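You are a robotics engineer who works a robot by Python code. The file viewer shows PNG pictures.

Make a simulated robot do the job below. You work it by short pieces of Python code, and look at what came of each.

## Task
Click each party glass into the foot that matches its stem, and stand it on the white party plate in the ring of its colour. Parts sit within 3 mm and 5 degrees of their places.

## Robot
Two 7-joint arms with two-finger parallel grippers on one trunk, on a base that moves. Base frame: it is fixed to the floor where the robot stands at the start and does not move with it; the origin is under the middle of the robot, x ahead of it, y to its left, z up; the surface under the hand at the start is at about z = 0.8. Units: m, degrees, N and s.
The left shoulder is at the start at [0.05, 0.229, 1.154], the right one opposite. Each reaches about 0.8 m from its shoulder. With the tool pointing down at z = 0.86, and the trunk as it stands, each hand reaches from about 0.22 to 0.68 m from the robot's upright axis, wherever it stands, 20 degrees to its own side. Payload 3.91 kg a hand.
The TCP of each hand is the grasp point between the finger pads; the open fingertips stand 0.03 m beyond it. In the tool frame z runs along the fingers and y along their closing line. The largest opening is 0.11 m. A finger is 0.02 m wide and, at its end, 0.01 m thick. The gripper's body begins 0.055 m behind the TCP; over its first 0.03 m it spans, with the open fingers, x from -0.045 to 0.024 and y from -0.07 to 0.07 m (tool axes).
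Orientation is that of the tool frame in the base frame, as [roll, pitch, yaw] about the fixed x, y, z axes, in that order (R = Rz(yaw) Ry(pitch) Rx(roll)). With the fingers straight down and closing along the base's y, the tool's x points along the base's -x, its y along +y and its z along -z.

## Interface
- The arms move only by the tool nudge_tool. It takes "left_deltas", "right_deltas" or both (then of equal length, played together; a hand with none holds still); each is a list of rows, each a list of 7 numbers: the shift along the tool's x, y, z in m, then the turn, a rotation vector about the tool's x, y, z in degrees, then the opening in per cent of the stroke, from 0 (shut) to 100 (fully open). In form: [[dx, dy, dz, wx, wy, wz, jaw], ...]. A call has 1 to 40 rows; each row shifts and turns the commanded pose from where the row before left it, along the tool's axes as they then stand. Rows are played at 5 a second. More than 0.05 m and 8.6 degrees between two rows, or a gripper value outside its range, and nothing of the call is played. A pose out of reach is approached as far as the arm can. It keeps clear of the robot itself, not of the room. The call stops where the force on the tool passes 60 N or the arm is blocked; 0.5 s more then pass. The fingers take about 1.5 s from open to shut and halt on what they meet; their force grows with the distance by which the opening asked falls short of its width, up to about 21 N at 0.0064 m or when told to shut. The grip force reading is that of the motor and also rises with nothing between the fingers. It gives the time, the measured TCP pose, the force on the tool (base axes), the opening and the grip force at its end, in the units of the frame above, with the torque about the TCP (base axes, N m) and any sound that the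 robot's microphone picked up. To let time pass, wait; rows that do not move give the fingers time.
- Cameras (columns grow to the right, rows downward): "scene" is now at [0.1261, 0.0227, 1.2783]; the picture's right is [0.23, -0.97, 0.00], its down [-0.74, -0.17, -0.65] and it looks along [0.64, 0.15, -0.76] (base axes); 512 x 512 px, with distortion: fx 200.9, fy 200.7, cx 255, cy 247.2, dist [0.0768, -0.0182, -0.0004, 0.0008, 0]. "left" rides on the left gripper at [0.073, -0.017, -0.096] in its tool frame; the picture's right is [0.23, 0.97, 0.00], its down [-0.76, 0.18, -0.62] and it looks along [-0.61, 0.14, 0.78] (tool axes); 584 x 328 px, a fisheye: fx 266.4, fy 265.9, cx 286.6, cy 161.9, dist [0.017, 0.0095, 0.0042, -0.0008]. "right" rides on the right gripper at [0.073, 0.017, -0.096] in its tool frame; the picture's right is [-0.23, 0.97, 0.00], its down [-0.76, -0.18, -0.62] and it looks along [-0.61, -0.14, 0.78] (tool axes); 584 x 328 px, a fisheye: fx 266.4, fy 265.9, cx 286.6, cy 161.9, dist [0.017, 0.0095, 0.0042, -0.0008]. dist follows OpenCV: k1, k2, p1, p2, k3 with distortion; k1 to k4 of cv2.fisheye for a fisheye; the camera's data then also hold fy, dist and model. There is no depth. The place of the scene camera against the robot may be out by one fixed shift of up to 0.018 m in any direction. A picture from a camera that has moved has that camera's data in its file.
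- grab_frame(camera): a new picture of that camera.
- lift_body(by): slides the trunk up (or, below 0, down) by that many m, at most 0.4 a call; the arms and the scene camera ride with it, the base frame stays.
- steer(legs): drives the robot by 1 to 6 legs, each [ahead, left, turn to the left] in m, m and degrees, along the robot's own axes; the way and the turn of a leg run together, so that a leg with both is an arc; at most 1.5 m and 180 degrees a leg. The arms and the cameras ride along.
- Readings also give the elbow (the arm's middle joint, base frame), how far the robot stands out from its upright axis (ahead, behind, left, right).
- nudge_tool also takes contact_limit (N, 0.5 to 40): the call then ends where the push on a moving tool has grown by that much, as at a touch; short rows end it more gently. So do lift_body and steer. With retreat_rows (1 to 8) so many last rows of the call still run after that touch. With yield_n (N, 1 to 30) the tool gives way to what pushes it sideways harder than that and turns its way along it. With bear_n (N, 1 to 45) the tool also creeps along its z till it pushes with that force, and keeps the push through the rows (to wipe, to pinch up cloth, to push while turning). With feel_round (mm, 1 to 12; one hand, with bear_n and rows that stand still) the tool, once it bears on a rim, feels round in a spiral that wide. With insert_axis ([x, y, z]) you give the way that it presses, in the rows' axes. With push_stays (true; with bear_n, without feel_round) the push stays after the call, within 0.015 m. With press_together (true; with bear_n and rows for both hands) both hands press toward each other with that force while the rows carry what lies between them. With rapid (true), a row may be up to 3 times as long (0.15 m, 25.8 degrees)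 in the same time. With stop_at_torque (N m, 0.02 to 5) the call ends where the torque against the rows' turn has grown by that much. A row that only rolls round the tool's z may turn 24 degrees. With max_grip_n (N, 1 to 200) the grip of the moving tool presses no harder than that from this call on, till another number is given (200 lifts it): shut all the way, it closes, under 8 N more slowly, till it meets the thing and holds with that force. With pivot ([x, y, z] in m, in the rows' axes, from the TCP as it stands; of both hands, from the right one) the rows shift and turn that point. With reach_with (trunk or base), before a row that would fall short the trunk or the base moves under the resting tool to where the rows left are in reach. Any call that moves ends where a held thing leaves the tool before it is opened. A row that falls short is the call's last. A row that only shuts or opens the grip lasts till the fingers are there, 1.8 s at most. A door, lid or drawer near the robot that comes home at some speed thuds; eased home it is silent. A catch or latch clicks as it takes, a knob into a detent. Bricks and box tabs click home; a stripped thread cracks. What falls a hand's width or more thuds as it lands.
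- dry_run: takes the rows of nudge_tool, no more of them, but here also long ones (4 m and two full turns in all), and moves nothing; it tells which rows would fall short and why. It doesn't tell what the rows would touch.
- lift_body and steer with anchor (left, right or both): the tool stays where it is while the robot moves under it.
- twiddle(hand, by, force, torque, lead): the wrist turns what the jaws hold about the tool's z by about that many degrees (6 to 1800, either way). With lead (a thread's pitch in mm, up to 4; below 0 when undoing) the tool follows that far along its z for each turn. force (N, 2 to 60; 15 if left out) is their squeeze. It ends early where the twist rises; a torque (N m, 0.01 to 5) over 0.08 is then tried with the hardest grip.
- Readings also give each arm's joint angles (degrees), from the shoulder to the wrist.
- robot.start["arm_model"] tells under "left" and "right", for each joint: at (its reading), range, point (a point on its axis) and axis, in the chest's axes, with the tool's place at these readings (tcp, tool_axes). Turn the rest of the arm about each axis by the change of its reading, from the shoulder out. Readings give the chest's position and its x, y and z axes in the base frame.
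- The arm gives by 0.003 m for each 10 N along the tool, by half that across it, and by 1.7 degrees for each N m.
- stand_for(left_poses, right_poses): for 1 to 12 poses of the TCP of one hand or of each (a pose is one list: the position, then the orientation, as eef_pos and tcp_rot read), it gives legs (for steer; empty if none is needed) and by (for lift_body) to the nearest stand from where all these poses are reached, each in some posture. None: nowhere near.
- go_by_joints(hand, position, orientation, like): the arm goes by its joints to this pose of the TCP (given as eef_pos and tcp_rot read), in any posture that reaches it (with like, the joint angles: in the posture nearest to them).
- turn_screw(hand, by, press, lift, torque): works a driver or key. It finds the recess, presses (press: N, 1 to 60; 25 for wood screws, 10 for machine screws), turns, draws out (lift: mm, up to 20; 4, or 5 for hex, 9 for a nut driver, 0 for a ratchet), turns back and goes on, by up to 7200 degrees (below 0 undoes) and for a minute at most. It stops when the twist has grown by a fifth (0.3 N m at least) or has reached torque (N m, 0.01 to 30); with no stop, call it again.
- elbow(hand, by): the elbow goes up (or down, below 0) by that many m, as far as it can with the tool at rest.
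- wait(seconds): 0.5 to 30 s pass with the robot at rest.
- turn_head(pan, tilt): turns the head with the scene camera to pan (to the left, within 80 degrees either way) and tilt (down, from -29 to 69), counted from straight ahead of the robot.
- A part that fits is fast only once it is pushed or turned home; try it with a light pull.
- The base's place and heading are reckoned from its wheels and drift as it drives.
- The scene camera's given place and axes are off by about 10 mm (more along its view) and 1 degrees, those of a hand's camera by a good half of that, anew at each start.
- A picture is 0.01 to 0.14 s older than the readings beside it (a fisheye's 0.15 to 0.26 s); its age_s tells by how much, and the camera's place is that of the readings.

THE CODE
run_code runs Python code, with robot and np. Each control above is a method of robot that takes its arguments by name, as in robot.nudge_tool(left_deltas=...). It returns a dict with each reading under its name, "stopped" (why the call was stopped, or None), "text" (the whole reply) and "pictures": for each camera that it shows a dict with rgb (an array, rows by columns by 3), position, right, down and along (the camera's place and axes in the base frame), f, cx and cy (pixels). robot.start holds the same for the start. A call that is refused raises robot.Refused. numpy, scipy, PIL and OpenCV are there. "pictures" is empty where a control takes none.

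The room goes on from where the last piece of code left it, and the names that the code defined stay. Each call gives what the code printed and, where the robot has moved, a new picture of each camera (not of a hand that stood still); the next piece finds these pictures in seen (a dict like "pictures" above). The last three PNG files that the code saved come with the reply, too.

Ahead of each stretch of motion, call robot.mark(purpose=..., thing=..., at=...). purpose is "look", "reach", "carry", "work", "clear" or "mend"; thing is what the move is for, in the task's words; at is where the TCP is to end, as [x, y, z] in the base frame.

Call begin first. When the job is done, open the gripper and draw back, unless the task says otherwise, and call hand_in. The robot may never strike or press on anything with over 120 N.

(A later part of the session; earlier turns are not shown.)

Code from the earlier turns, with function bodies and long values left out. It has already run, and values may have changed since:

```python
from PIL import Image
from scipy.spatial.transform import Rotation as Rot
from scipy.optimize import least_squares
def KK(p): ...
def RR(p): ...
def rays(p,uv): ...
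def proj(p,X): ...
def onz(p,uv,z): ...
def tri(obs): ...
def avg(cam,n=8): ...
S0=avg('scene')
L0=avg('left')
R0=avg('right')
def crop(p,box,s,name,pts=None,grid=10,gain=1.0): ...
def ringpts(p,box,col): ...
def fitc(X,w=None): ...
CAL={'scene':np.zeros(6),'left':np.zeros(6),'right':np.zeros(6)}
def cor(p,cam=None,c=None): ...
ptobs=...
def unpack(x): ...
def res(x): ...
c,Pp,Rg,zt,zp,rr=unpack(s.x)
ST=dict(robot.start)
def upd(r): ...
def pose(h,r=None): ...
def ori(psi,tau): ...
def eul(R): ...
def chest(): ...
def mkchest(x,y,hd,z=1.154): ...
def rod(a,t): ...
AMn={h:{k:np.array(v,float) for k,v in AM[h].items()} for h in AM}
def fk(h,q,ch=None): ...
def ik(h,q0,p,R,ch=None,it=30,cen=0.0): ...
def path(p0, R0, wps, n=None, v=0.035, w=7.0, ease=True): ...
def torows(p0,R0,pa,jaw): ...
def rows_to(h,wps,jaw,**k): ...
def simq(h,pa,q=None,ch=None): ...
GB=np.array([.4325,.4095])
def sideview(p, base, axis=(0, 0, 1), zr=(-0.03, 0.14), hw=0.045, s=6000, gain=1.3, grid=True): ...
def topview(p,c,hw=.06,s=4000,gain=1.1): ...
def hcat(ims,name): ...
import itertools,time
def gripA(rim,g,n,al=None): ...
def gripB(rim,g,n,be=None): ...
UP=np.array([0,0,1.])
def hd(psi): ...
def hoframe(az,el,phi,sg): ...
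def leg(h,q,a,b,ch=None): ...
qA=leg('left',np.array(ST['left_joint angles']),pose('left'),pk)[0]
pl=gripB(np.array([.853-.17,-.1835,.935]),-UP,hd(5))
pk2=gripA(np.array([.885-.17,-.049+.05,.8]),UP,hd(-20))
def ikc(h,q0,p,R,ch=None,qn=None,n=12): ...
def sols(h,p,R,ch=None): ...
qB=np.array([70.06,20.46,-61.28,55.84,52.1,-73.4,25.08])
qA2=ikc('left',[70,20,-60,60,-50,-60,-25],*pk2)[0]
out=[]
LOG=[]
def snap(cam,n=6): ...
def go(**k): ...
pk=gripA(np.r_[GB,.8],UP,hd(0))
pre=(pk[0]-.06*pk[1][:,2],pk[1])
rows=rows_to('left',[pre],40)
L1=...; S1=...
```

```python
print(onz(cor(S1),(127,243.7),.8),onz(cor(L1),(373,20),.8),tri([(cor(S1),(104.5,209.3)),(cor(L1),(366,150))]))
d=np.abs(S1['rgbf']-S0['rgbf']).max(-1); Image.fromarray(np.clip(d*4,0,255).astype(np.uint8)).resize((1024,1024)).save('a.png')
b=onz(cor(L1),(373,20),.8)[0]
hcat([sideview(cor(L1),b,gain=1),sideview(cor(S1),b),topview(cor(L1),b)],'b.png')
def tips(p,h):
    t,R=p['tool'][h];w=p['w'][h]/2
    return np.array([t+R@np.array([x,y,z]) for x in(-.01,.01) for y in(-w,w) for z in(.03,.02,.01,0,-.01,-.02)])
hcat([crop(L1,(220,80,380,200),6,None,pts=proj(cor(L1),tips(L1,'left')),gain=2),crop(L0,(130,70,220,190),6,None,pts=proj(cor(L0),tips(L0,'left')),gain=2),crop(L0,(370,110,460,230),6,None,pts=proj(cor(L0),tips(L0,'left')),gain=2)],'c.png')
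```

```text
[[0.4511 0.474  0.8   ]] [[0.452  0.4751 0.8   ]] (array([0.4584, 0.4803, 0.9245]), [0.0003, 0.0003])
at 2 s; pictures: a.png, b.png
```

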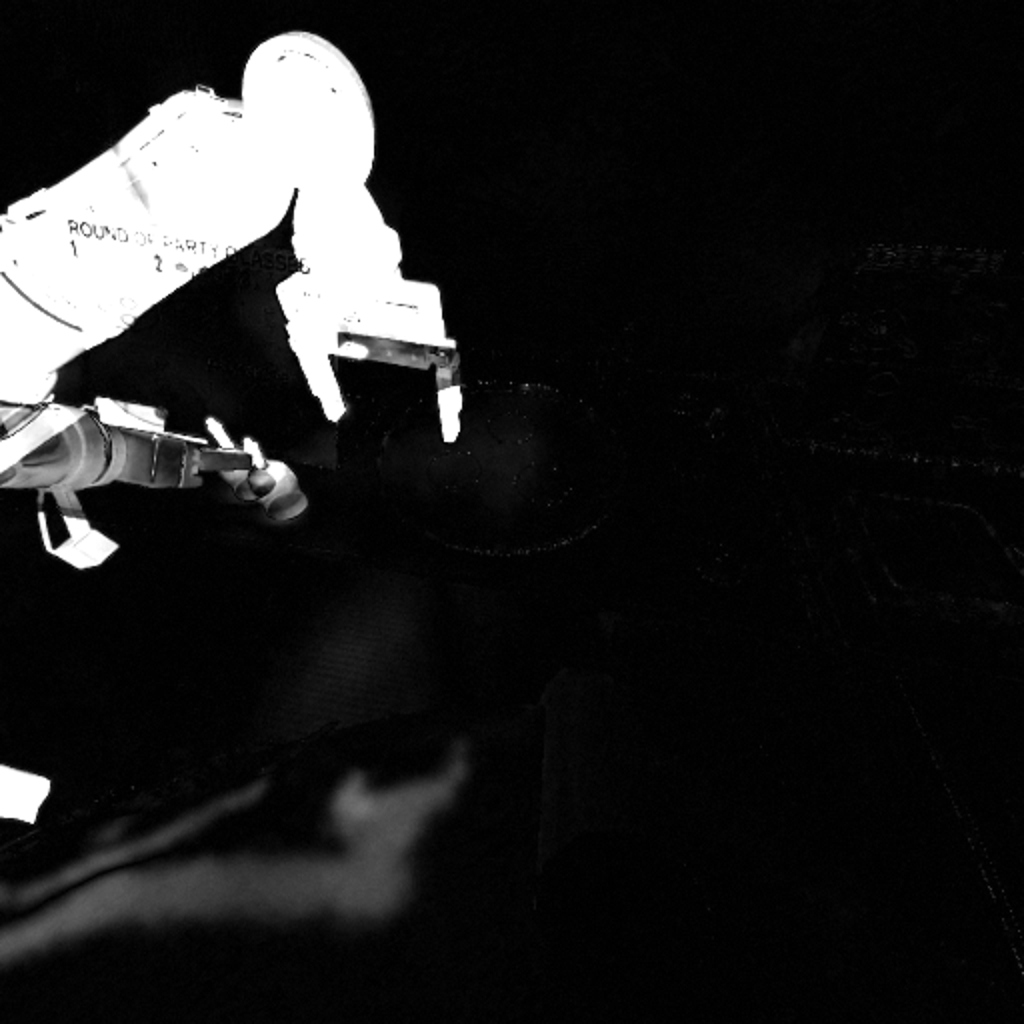

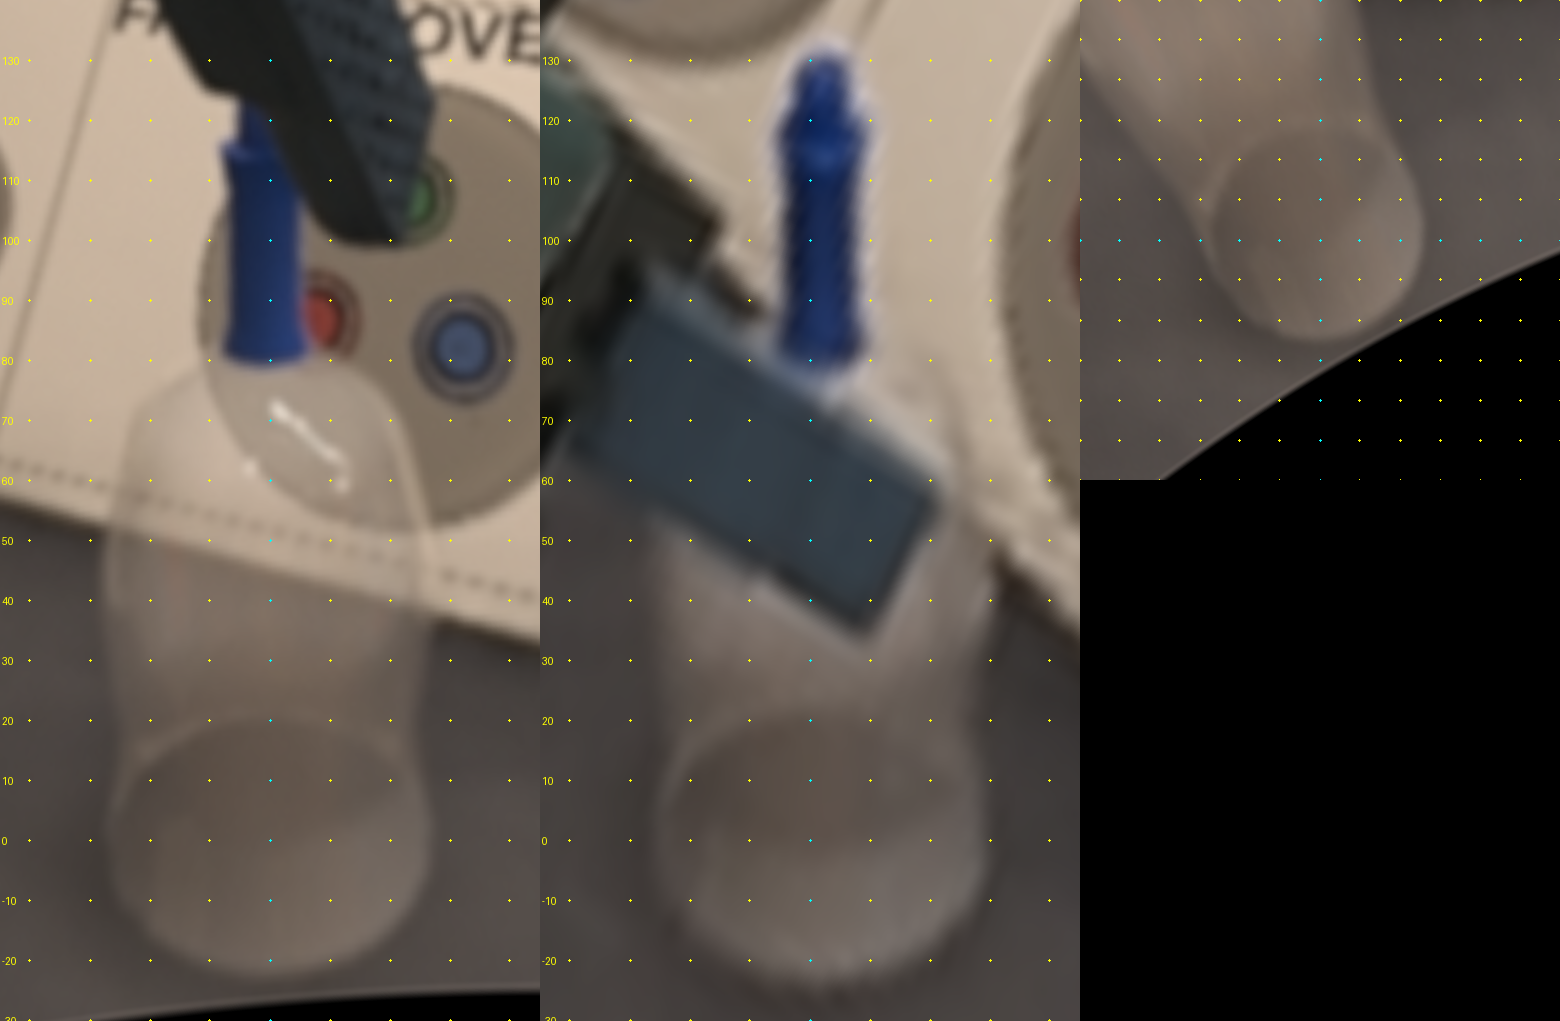

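View /workdir/runs/start0/c.png

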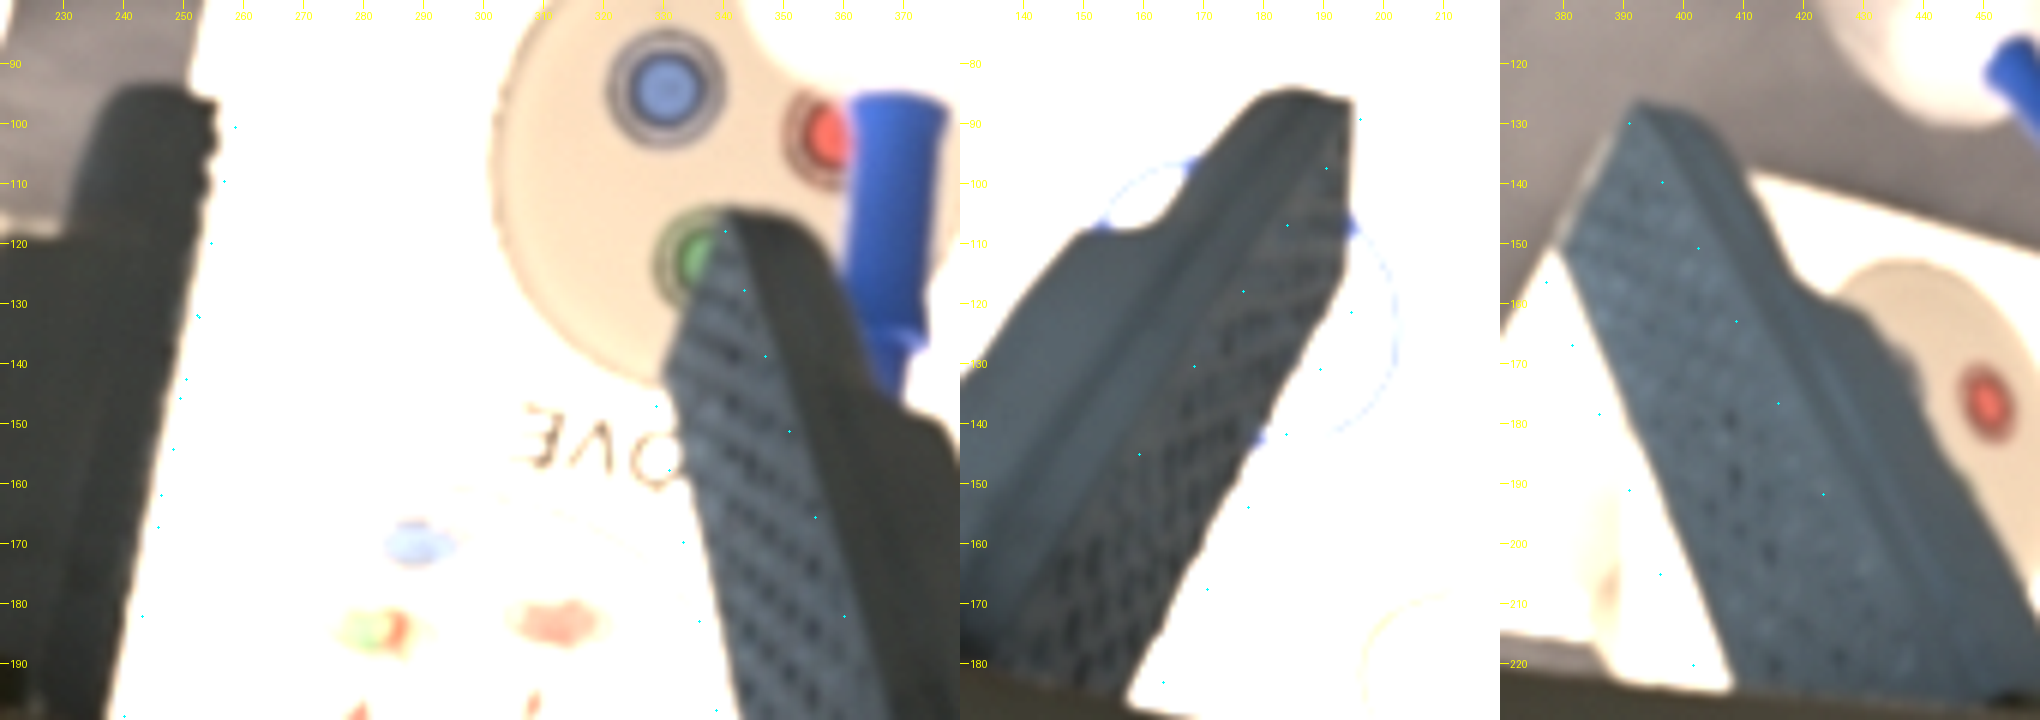

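```python
hcat([crop(L1,(20,10,170,150),6,None),crop(L1,(250,20,290,60),10,None),crop(L1,(495,100,535,140),10,None)],'a.png')
hcat([crop(S1,(155,165,195,245),10,None,gain=1.3),crop(S1,(150,115,180,145),10,None),crop(L0,(510,155,550,195),10,None),crop(L0,(330,190,370,230),10,None)],'b.png')
```

```text
at 2 s; pictures: a.png, b.png
```

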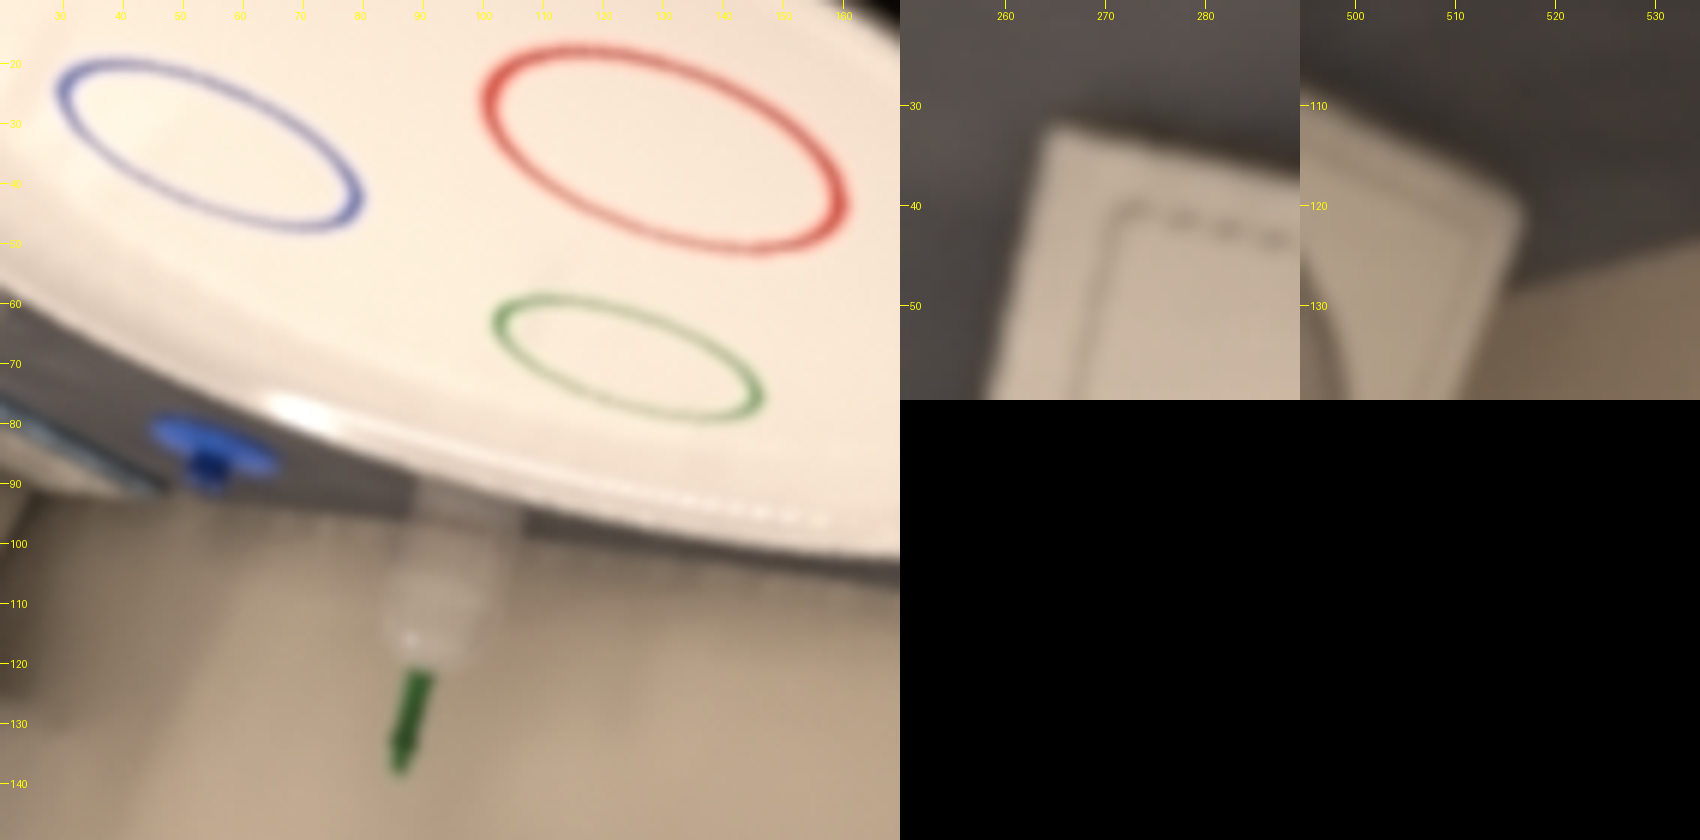

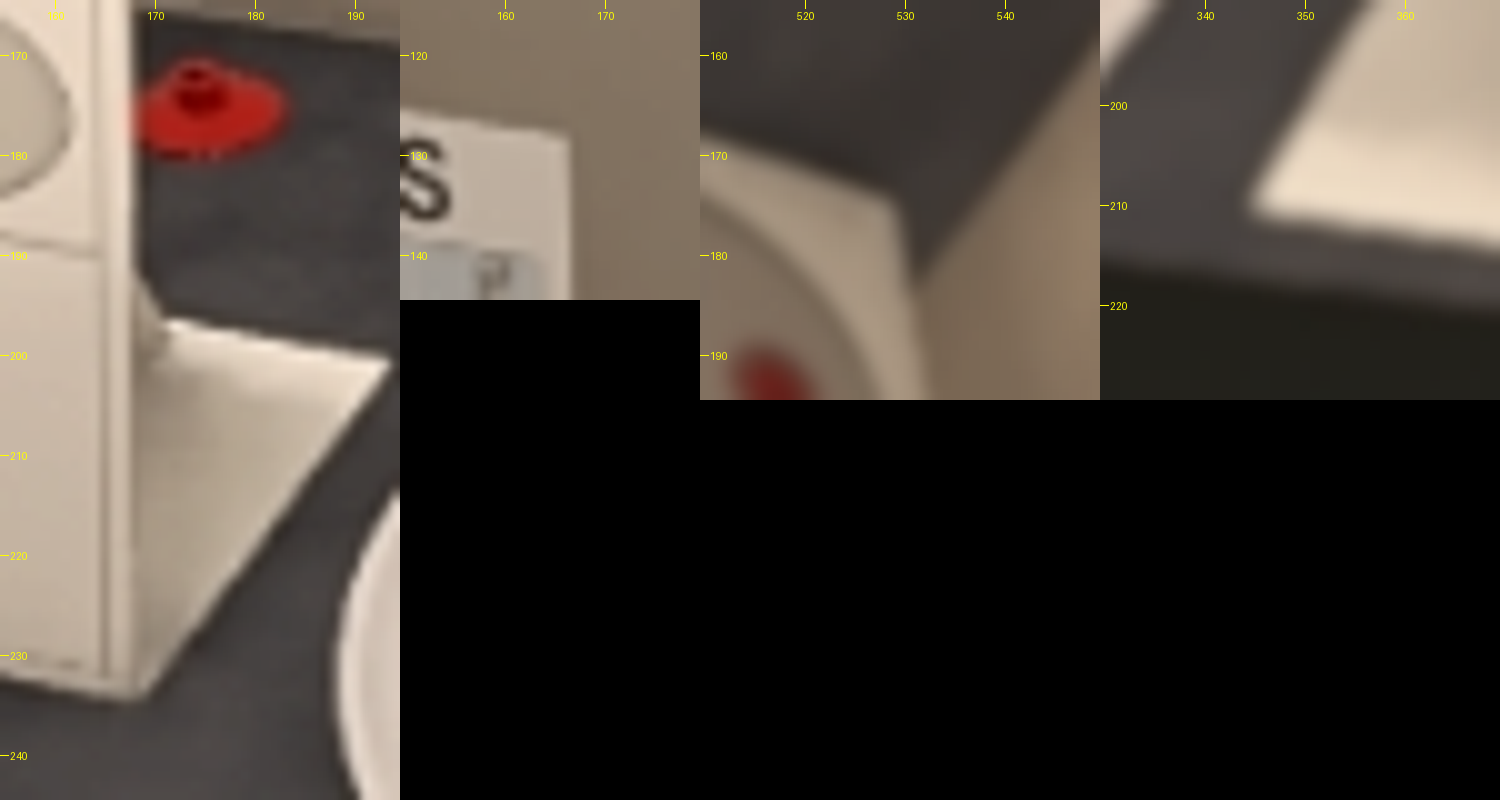

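```python
hcat([crop(R0,(160,125,215,185),10,None,pts=proj(cor(R0),tips(R0,'right')),gain=1.5),crop(R0,(365,85,420,145),10,None,pts=proj(cor(R0),tips(R0,'right')),gain=1.5)],'a.png')
hcat([crop(L0,(175,75,210,125),10,None,gain=1.1),crop(L0,(370,115,405,165),10,None,gain=1.5),crop(L1,(235,85,270,135),10,None,gain=1.3),crop(L1,(320,105,355,155),10,None,gain=1.6)],'b.png')
```

```text
at 2 s; pictures: a.png, b.png
```

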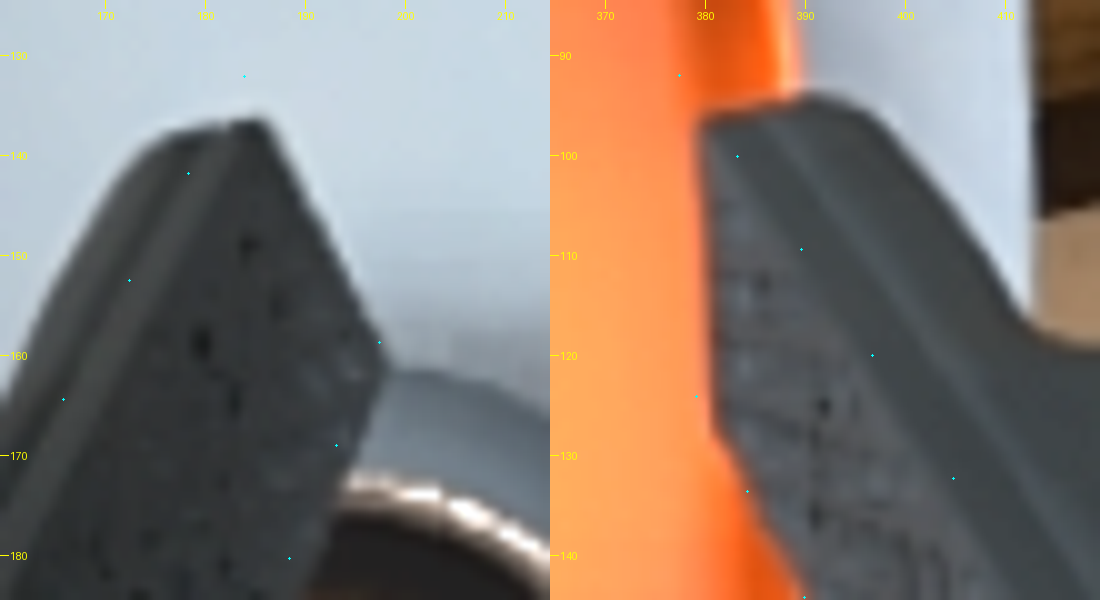

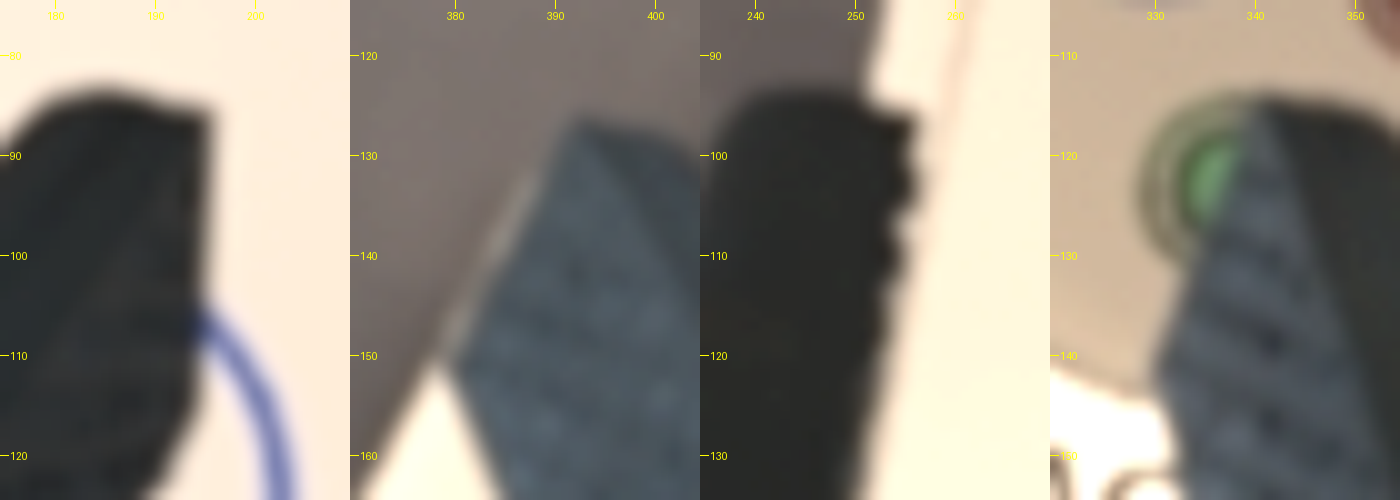

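```python
from scipy.ndimage import map_coordinates
def samp(p,uv):
    a=p.get('rgbf',p['rgb']).astype(float)
    return np.stack([map_coordinates(a[...,i],[uv[:,1],uv[:,0]],order=1,cval=0) for i in range(3)],-1)
def ringline(p,c,col,r=.0432,n=48,hw=4.5):
    # sub-pixel centre line of a painted ring near its expected place
    pc=cor(p);out=[]
    for t in np.linspace(0,2*np.pi,n,endpoint=False):
        f=lambda t:proj(pc,np.array(c)+r*np.array([np.cos(t),np.sin(t),0]))[0]
        u=f(t);tg=f(t+.01)-u;tg/=np.linalg.norm(tg);nn=np.array([-tg[1],tg[0]])
        s=np.arange(-hw,hw+.01,.25);v=samp(p,u+s[:,None]*nn)
        ch={'r':1,'g':0,'b':0}[col];y=v[:,ch]
        if min(v[0].min(),v[-1].min())<60 or abs(y[0]-y[-1])>.12*y[0]: continue
        w=np.linspace(y[0],y[-1],len(y))-y
        if w.max()<15: continue
        w=np.clip(w-.25*w.max(),0,None); out.append(u+nn*(w@s/w.sum()))
    return np.array(out)
PAR={}   # name -> [value, prior, sigma]
def par(n,v,sig=None,prior=None):
    v=np.atleast_1d(np.array(v,float)); PAR[n]=[v.copy(),v.copy() if prior is None else np.atleast_1d(np.array(prior,float)),np.broadcast_to(1. if sig is None else sig,v.shape)]
par('scene',CAL['scene'],[.012]*3+[.015]*3,np.zeros(6))
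for h in('left','right'): par(h,CAL[h],[.004]*3+[.008]*3,np.zeros(6))
par('zt',.8,.005);par('dp',.005,.003);par('hg',.127,.003);par('hs',.081,.003);par('hf',.019,.003);par('rr',.043,.003);par('fin',[.0095,0,.03],[.001,.0007,.001])
for n,v in dict(Gb0=GB,Gb=[.454,.477],Gr=[.677,-.191],Gg=[.885,-.049],Fg=[.485,-.214],Fb=[.853,-.183],Fr=[.85,.53],Rr=Rg['r'],Rg=Rg['g'],Rb=Rg['b']).items(): par(n,v)
par('c1',[.52,.376,.803]);par('c2',[.52,.8,.803]);par('c3',[.707,.375,.803])
OBS=[]
def rim(n): return lambda V:np.r_[V[n],V['zt']]
def tip(n): return lambda V:np.r_[V[n],V['zt']+V['hg']]
def stemb(n): return lambda V:np.r_[V[n],V['zt']+V['hs']]
def hole(n): return lambda V:np.r_[V[n],V['zt']+V['hf']]
def free(n): return lambda V:V[n]
def camV(p,V,rel=False):
    q=cor(p,c=V[p['cam']])
    if rel: return q
    k=p.get('id')
    if k:
        e=V[k]; q['position']=q['position']+e[:3]; M=Rot.from_rotvec(e[3:]).as_matrix()
        for a in('right','down','along'): q[a]=M@q[a]
    k=p.get('stand')
    if k:
        e=V[k]; M=rod(UP,e[2]); o=np.r_[p['base'][:2],0]; q['position']=M@(q['position']-o)+o+np.r_[e[:2],0]
        for a in('right','down','along'): q[a]=M@q[a]
    return q
def reg(p,name):
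    p['id']=name; par(name,np.zeros(6),[.0004]*3+[.0012]*3)
def opt(p,f,uv,sig=.5,name=''): OBS.append((name,lambda V:(proj(camV(p,V),f(V))[0]-uv)/sig))
def ofin(p,h,sx,sy,uv,sig=.6):
    t,R=p['tool'][h];w=p['w'][h]/2
    OBS.append(('fin'+h,lambda V:(proj(camV(p,V,rel=(p['cam']==h)),t+R@np.array([sx*V['fin'][0],sy*(w+V['fin'][1]),V['fin'][2]]))[0]-uv)/sig))
def ocirc(p,f,fr,uv,sig=.25,name=''):
    def g(V):
        q=camV(p,V);c=f(V);X=onz(q,uv,c[2]);d=X-c;Y=c+d/np.linalg.norm(d,axis=1)[:,None]*fr(V)
        u=proj(q,Y);tg=proj(q,Y+.01*np.cross(UP,Y-c))-u;tg/=np.linalg.norm(tg,axis=1)[:,None]
        return ((uv-u)[:,0]*-tg[:,1]+(uv-u)[:,1]*tg[:,0])/sig*np.sqrt(min(1,8/len(uv)))
    OBS.append((name,g))
def oring(p,col,c=None,hw=4.5):
    c=np.r_[PAR['R'+col][0],PAR['zt'][0]+PAR['dp'][0]] if c is None else c
    uv=ringline(p,c,col,hw=hw); print('ring',col,len(uv))
    if len(uv)>6: ocirc(p,lambda V:np.r_[V['R'+col],V['zt']+V['dp']],lambda V:V['rr'][0],uv,name='ring'+col+p['cam'])
def solve(show=True):
    global V,SD
    ks=list(PAR);ix=np.cumsum([0]+[len(PAR[k][0]) for k in ks])
    un=lambda x:{k:x[ix[i]:ix[i+1]] for i,k in enumerate(ks)}
    pr=np.concatenate([PAR[k][1] for k in ks]);sg=np.concatenate([PAR[k][2] for k in ks])
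    f=lambda x:np.concatenate([o(un(x)) for n,o in OBS]+[(x-pr)/sg])
    s=least_squares(f,np.concatenate([PAR[k][0] for k in ks]),loss='soft_l1',f_scale=2,x_scale=.01,max_nfev=15)
    V=un(s.x);SD=un(np.sqrt(np.diag(np.linalg.inv(s.jac.T@s.jac))))
    for k in ks: PAR[k][0]=V[k]
    for k in CAL: CAL[k]=V[k]
    print('cost',s.cost,[(n,round(float(np.linalg.norm(o(V))),1)) for n,o in OBS if np.linalg.norm(o(V))>2])
    if show:
        for k in ks: print(k,V[k],SD[k])
reg(L0,'L0');reg(L1,'L1');reg(R0,'R0')
mp={'gf':hole('Fg'),'rt':tip('Gr'),'gt':tip('Gg'),'bt':tip('Gb0'),'rb':rim('Gr'),'gb':rim('Gg'),'bb':rim('Gb0')}
for n,p,uv in ptobs: opt(p,mp[n],uv,name=n)
opt(L1,tip('Gg'),(86.1,138.3));opt(L1,stemb('Gg'),(89.5,121.6));opt(S0,stemb('Gg'),(311.7,173.5));opt(L1,hole('Fb'),(53.7,89.8));opt(S0,hole('Fb'),(342.6,197.2));opt(S1,hole('Fr'),(174.2,171.8))
opt(L1,rim('Gb'),(373.1,20.4),.7);opt(S1,rim('Gb'),(127,243.5));opt(S1,tip('Gb'),(104.6,209.4));opt(L1,stemb('Gb'),(369.3,97.5),.7)
opt(L1,free('c1'),(264.3,31.8));opt(S1,free('c1'),(167.7,234.3),.8);opt(L1,free('c2'),(517.3,119.7));opt(L0,free('c2'),(529,174.7));opt(L0,free('c3'),(344.2,211));opt(S1,free('c3'),(193.8,200.5))
for p in(S1,L0,L1,R0):
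    for col in 'rgb': oring(p,col)
for sx,sy,uv in[(1,-1,(195.7,85.4)),(-1,-1,(194.3,116.5)),(1,1,(391.8,125.7)),(-1,1,(379,150.6))]: ofin(L0,'left',sx,sy,uv)
for sx,sy,uv in[(1,-1,(256.7,95.8)),(1,1,(340.7,113.7)),(-1,1,(329.8,142))]: ofin(L1,'left',sx,sy,uv)
for sx,sy,uv in[(1,-1,(186.2,136.1)),(-1,-1,(198.7,161)),(1,1,(379.2,96.2)),(-1,1,(380.8,127.3))]: ofin(R0,'right',sx,sy,uv)
solve()
```

```text
ring r 48
ring g 48
ring b 48
ring r 48
ring g 32
ring b 16
ring r 33
ring g 40
ring b 38
ring r 0
ring g 30
ring b 33
cost 24.98530801291337 []
scene [ 0.0095  0.0011 -0.0069  0.0022  0.0288 -0.0109] [0.0031 0.0023 0.0016 0.0036 0.0042 0.0019]
left [-0.0018  0.0042 -0.0001 -0.0005 -0.0073  0.006 ] [0.0004 0.0006 0.001  0.0021 0.0023 0.0014]
right [ 0.0035 -0.0021 -0.0041  0.0047 -0.0071 -0.0024] [0.0004 0.0008 0.001  0.0034 0.0021 0.0017]
zt [0.799] [0.0011]
dp [0.0051] [0.0009]
hg [0.1277] [0.0007]
hs [0.0831] [0.0008]
hf [0.0192] [0.0011]
rr [0.0434] [0.0001]
fin [0.0096 0.0007 0.0293] [0.0001 0.0003 0.0009]
Gb0 [0.4358 0.4124] [0.0011 0.0012]
Gb [0.4561 0.4778] [0.0016 0.001 ]
Gr [ 0.6773 -0.1932] [0.0013 0.001 ]
Gg [ 0.8862 -0.053 ] [0.0021 0.0012]
Fg [ 0.4844 -0.2162] [0.0011 0.0011]
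Fb [ 0.8541 -0.1877] [0.0034 0.0022]
Fr [0.8566 0.5209] [0.0051 0.004 ]
Rr [0.5645 0.1929] [0.0011 0.0007]
Rg [0.6946 0.1237] [0.0014 0.0008]
Rb [0.5699 0.0454] [0.0011 0.0008]
c1 [0.5175 0.377  0.8025] [0.0036 0.0008 0.0025]
c2 [0.5225 0.7957 0.8035] [0.0028 0.0056 0.0024]
c3 [0.7074 0.3699 0.8049] [0.017  0.0096 0.0154]
L0 [ 0.0002  0.0004 -0.      0.0011 -0.0014  0.0008] [0.0004 0.0004 0.0004 0.0012 0.0013 0.0011]
L1 [-0.0002 -0.0003  0.     -0.0001  0.0013 -0.0012] [0.0004 0.0004 0.0004 0.001  0.0013 0.0012]
R0 [ 0.     -0.0001  0.      0.      0.     -0.0006] [0.0004 0.0004 0.0004 0.0012 0.0012 0.0012]
at 2 s; pictures: none, as the robot has not moved
```

```python
SA,DA=.102,.017
pk=gripA(rim('Gb')(V),UP,hd(5))
pre=(pk[0]-.05*pk[1][:,2],pk[1])
rows=rows_to('left',[pre,pk],40,v=.02)
t=robot.dry_run(left_deltas=rows)['text'];print(t)
if 'every' in t:
    robot.mark(purpose='reach',thing='blue party glass',at=[float(x) for x in pk[0]])
    go(left_deltas=rows); print(pk[0],eul(pk[1]))
    L2=snap('left');S2=snap('scene')
    hcat([sideview(cor(L2),rim('Gb')(V),gain=1.2),sideview(cor(S2),rim('Gb')(V))],'a.png')
```

```text
every row is in reach
clock: 4.6
left_eef_pos: [0.4442, 0.474, 0.9134]
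left_tcp_rot: [-179.9, 45.0, -174.9]
left_wrist_force: [-0.1, -0.2, 0.8]
left_ft_torque: [-0.02, 0.0, -0.01]
left_gripper_width: 0.0443
left_grasp_force: 0.1
left_joint angles: [52.8, 95.8, -75.9, 114.0, 47.6, -30.5, 50.3]
left_elbow: [0.0435, 0.5387, 1.1652]
right_eef_pos: [0.4157, -0.5145, 1.0497]
right_tcp_rot: [-180.0, 0.0, -179.8]
right_wrist_force: [0.4, 0.3, -0.3]
right_ft_torque: [-0.01, 0.0, -0.01]
right_gripper_width: 0.1098
right_grasp_force: 0.1
right_joint angles: [114.0, -3.9, 102.7, 86.3, 65.1, 81.5, 102.1]
right_elbow: [0.3376, -0.2284, 1.2773]
left joints allow a turn about the tool's z of: [230.0, -120.0]
trunk travel left (down, up): [-0.374, 0.129]
robot x, y, heading: [-0.0004, 0.0005, -0.0]
stands out: [0.474, 0.295, 0.596, 0.585]
chest position: [0.0007, 0.0002, 1.1544]
chest axes: [[1.0, 0.0, 0.0001], [0.0, 1.0, 0.0001], [-0.0001, -0.0001, 1.0]]
head pan, tilt: [13.2, 49.2]
[0.4441 0.4767 0.913 ] [-180.   45. -175.]
at 5 s; pictures: scene, left, a.png
```

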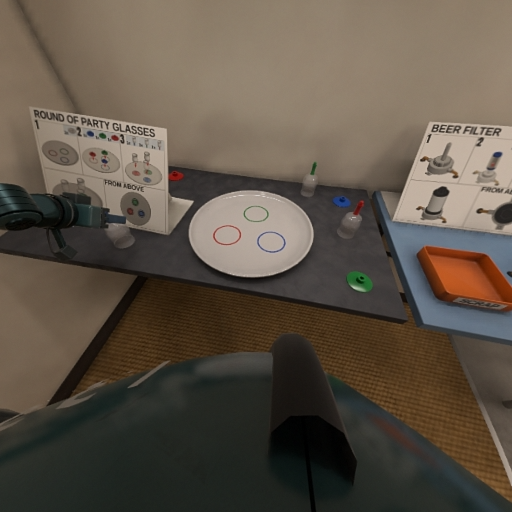

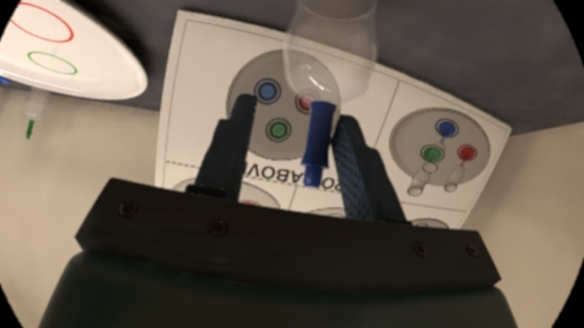

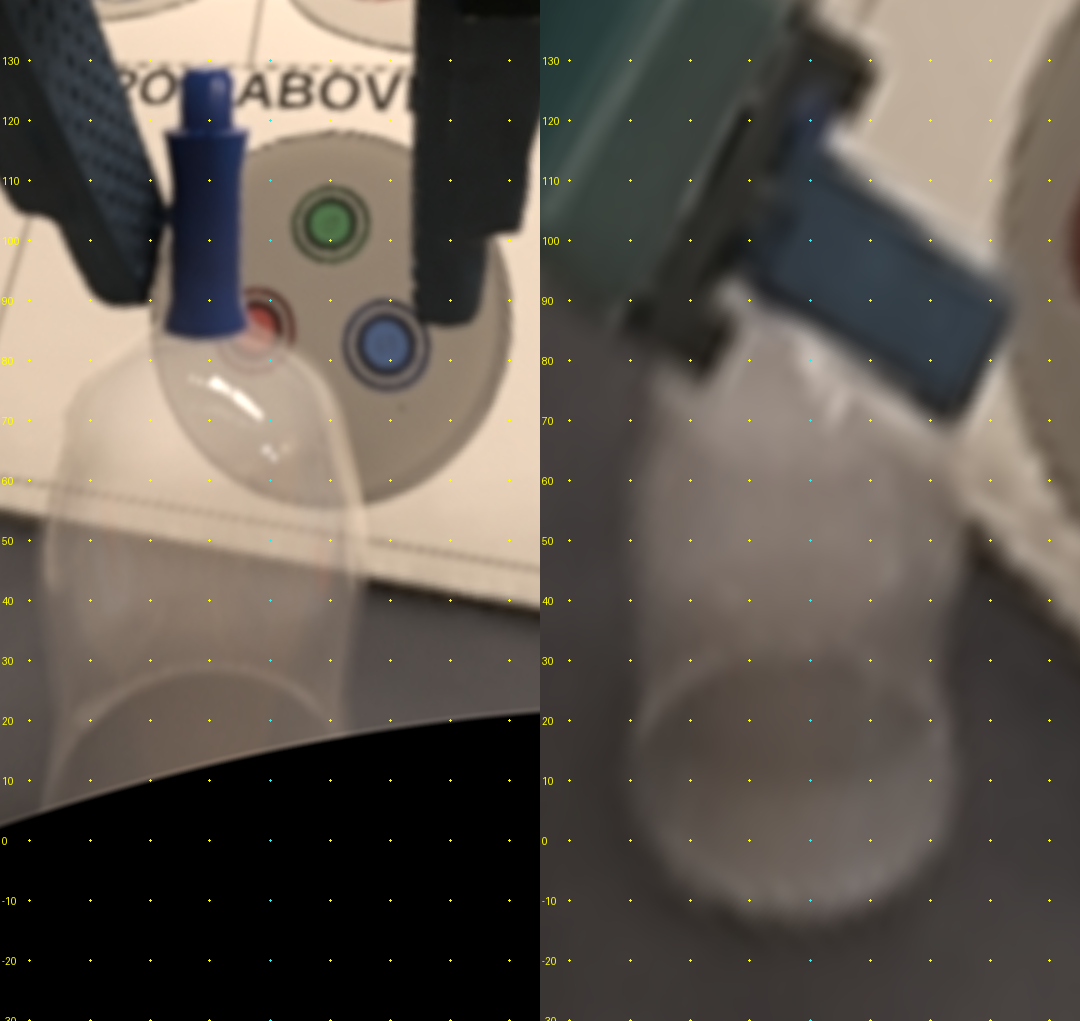

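```python
def sv_uv(p,base,u,z,axis=(0,0,1)):
    a=np.array(axis,float);e=np.cross(base-p['position'],a);e/=np.linalg.norm(e)
    return proj(p,base+z*a+u*e)[0]
b=rim('Gb')(V)
reg(L2,'L2');par('Gb2',V['Gb'])
opt(L2,tip('Gb2'),sv_uv(cor(L2),b,-.0104,.1286));opt(L2,stemb('Gb2'),sv_uv(cor(L2),b,-.0107,.0855),.8)
opt(S2,rim('Gb2'),sv_uv(cor(S2),b,-.0028,.0108))
for col in 'rg': oring(L2,col)
solve(False)
print({k:(V[k],SD[k]) for k in('Gb','Gb2','zt','hg','hs','left')})
hcat([sideview(cor(L2),rim('Gb2')(V),gain=1.2),sideview(cor(S2),rim('Gb2')(V)),topview(cor(L2),rim('Gb2')(V)),],'a.png')
topview(cor(S2),rim('Gb2')(V),gain=1.6).save('b.png')
```

```text
ring r 33
ring g 45
cost 33.68312309437204 []
{'Gb': (array([0.4557, 0.4777]), array([0.0015, 0.0009])), 'Gb2': (array([0.4608, 0.4903]), array([0.0019, 0.0008])), 'zt': (array([0.7993]), array([0.001])), 'hg': (array([0.128]), array([0.0007])), 'hs': (array([0.0826]), array([0.0007])), 'left': (array([-0.0016,  0.0036, -0.0001, -0.0042, -0.0085,  0.0038]), array([0.0004, 0.0006, 0.0009, 0.0021, 0.0021, 0.0012]))}
at 5 s; pictures: a.png, b.png
```

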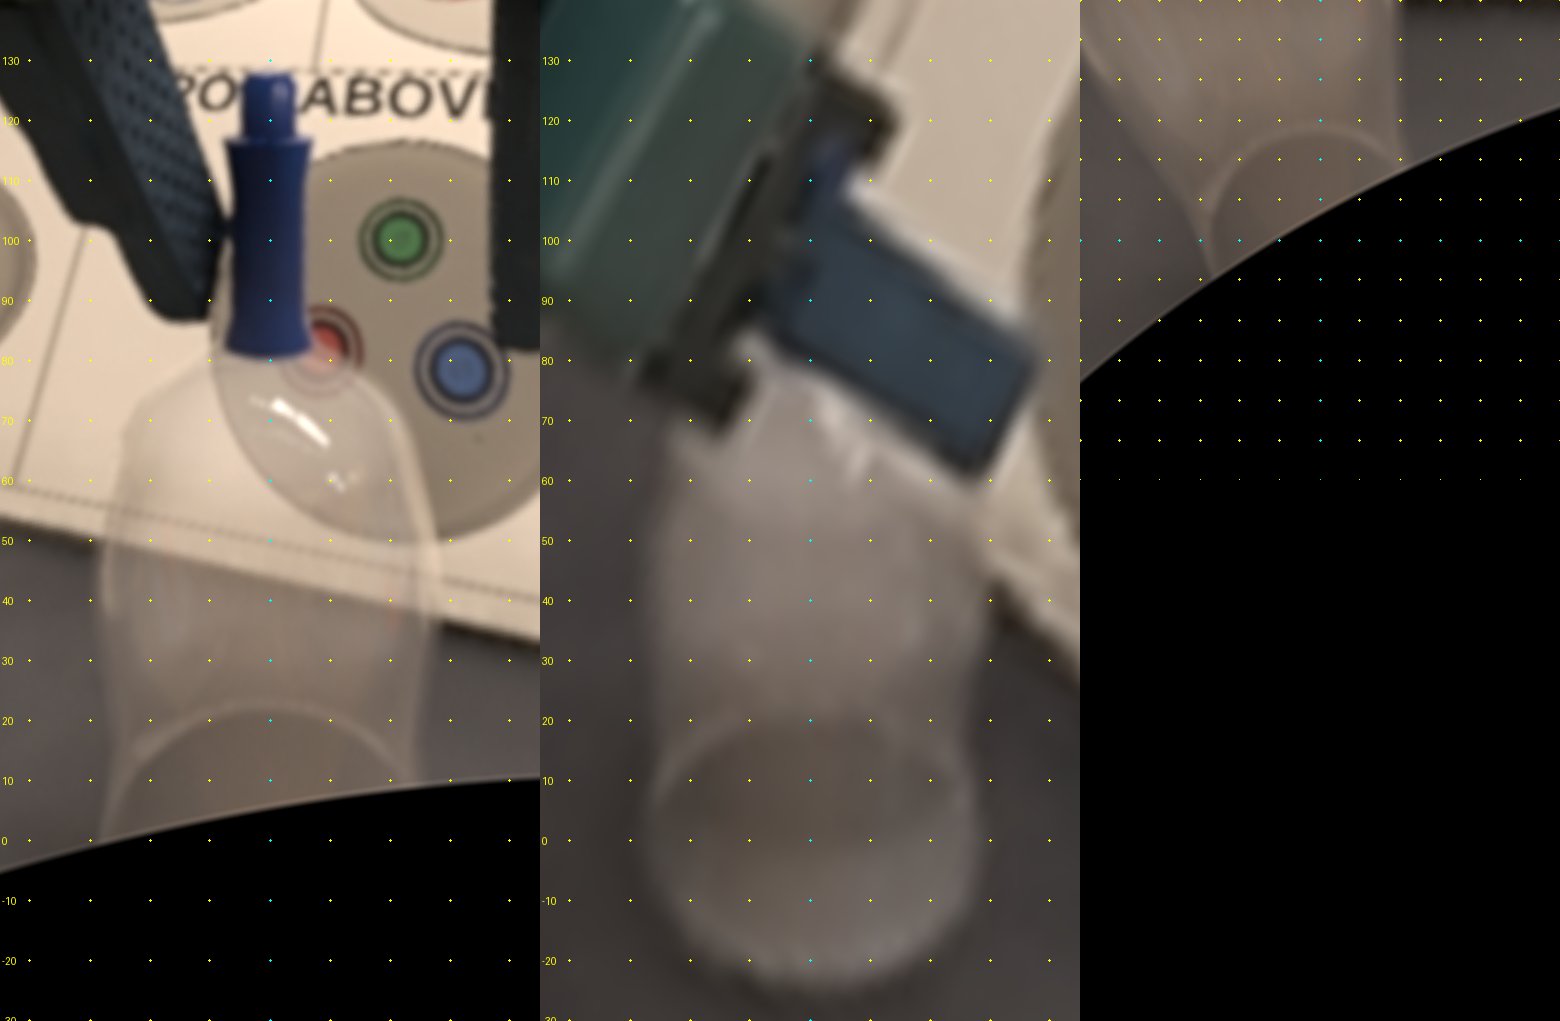

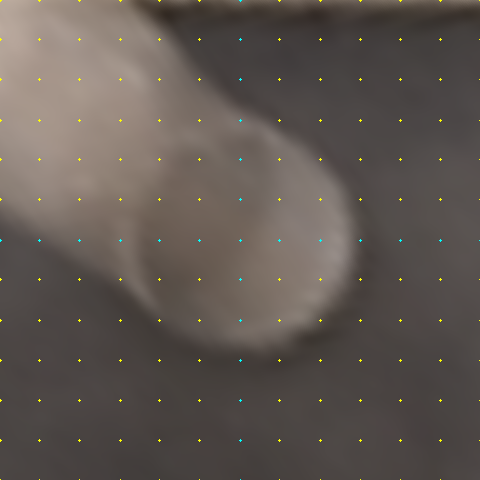

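```python
CMD={'left':(np.array([.4449,.4754,.9135]),pk[1]),'right':pose('right')}
def applyrows(P,rows):
    p,R=P
    for r in rows: p=p+R@np.array(r[:3]);R=R@Rot.from_rotvec(r[3:6],degrees=True).as_matrix()
    return p,R
def rows_to(h,wps,jaw,start=None,**k):
    p0,R0_=start or CMD[h]; return torows(p0,R0_,path(p0,R0_,wps,**k),jaw)
KEYS=['eef_pos','tcp_rot','wrist_force','ft_torque','gripper_width','grasp_force','joint angles','elbow']
def go(**k):
    r=upd(robot.nudge_tool(**k)); 
    print('stopped:',r['stopped']); print('\n'.join(l for l in r['text'].split('\n') if not l.startswith(('chest axes','trunk tr','head pan'))))
    for h in('left','right'):
        if h+'_deltas' in k:
            c=applyrows(CMD[h],k[h+'_deltas']); m=pose(h)
            print(h,'meas-cmd',m[0]-c[0],Rot.from_matrix(m[1]@c[1].T).as_rotvec(degrees=True))
            CMD[h]=m if (r['stopped'] or np.linalg.norm(m[0]-c[0])>.005) else c
    return r
def still(j,n=1): return [[0,0,0,0,0,0,j]]*n
def L(x): return [float(a) for a in x]
rimb=np.array([.4612,.4903,.7993])
pk=gripA(rimb,UP,hd(5))
robot.mark(purpose='reach',thing='blue party glass',at=L(pk[0]))
go(left_deltas=rows_to('left',[pk],40,n=3)+still(0,2))
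L3=snap('left');S3=snap('scene')
hcat([sideview(cor(L3),rimb,gain=1.3),sideview(cor(S3),rimb)],'a.png')
```

```text
stopped: None
clock: 6.7
left_eef_pos: [0.4492, 0.4882, 0.913]
left_tcp_rot: [-179.8, 44.9, -174.9]
left_wrist_force: [-0.8, -0.7, 0.2]
left_mean force: [0.19, -0.07, 0.12]
left_ft_torque: [-0.01, 0.0, 0.0]
left_gripper_width: 0.0127
left_grasp_force: 20.7
left_joint angles: [52.3, 95.6, -75.2, 111.1, 51.8, -28.8, 45.7]
left_elbow: [0.0435, 0.5387, 1.1652]
right_eef_pos: [0.4158, -0.5145, 1.0497]
right_tcp_rot: [-180.0, 0.0, -179.8]
right_wrist_force: [0.3, 1.0, -0.4]
right_mean force: [0.17, 0.1, 0.15]
right_ft_torque: [0.01, 0.03, -0.02]
right_gripper_width: 0.1098
right_grasp_force: 0.1
right_joint angles: [114.0, -3.9, 102.7, 86.3, 65.1, 81.5, 102.1]
right_elbow: [0.3376, -0.2284, 1.2773]
left joints allow a turn about the tool's z of: [220.0, -120.0]
robot x, y, heading: [-0.0004, 0.0005, -0.0]
stands out: [0.478, 0.295, 0.595, 0.585]
chest position: [0.0008, 0.0002, 1.1544]
left meas-cmd [-0.     -0.0011 -0.0003] [-0.1498  0.0872 -0.0413]
at 7 s; pictures: scene, left, a.png
```

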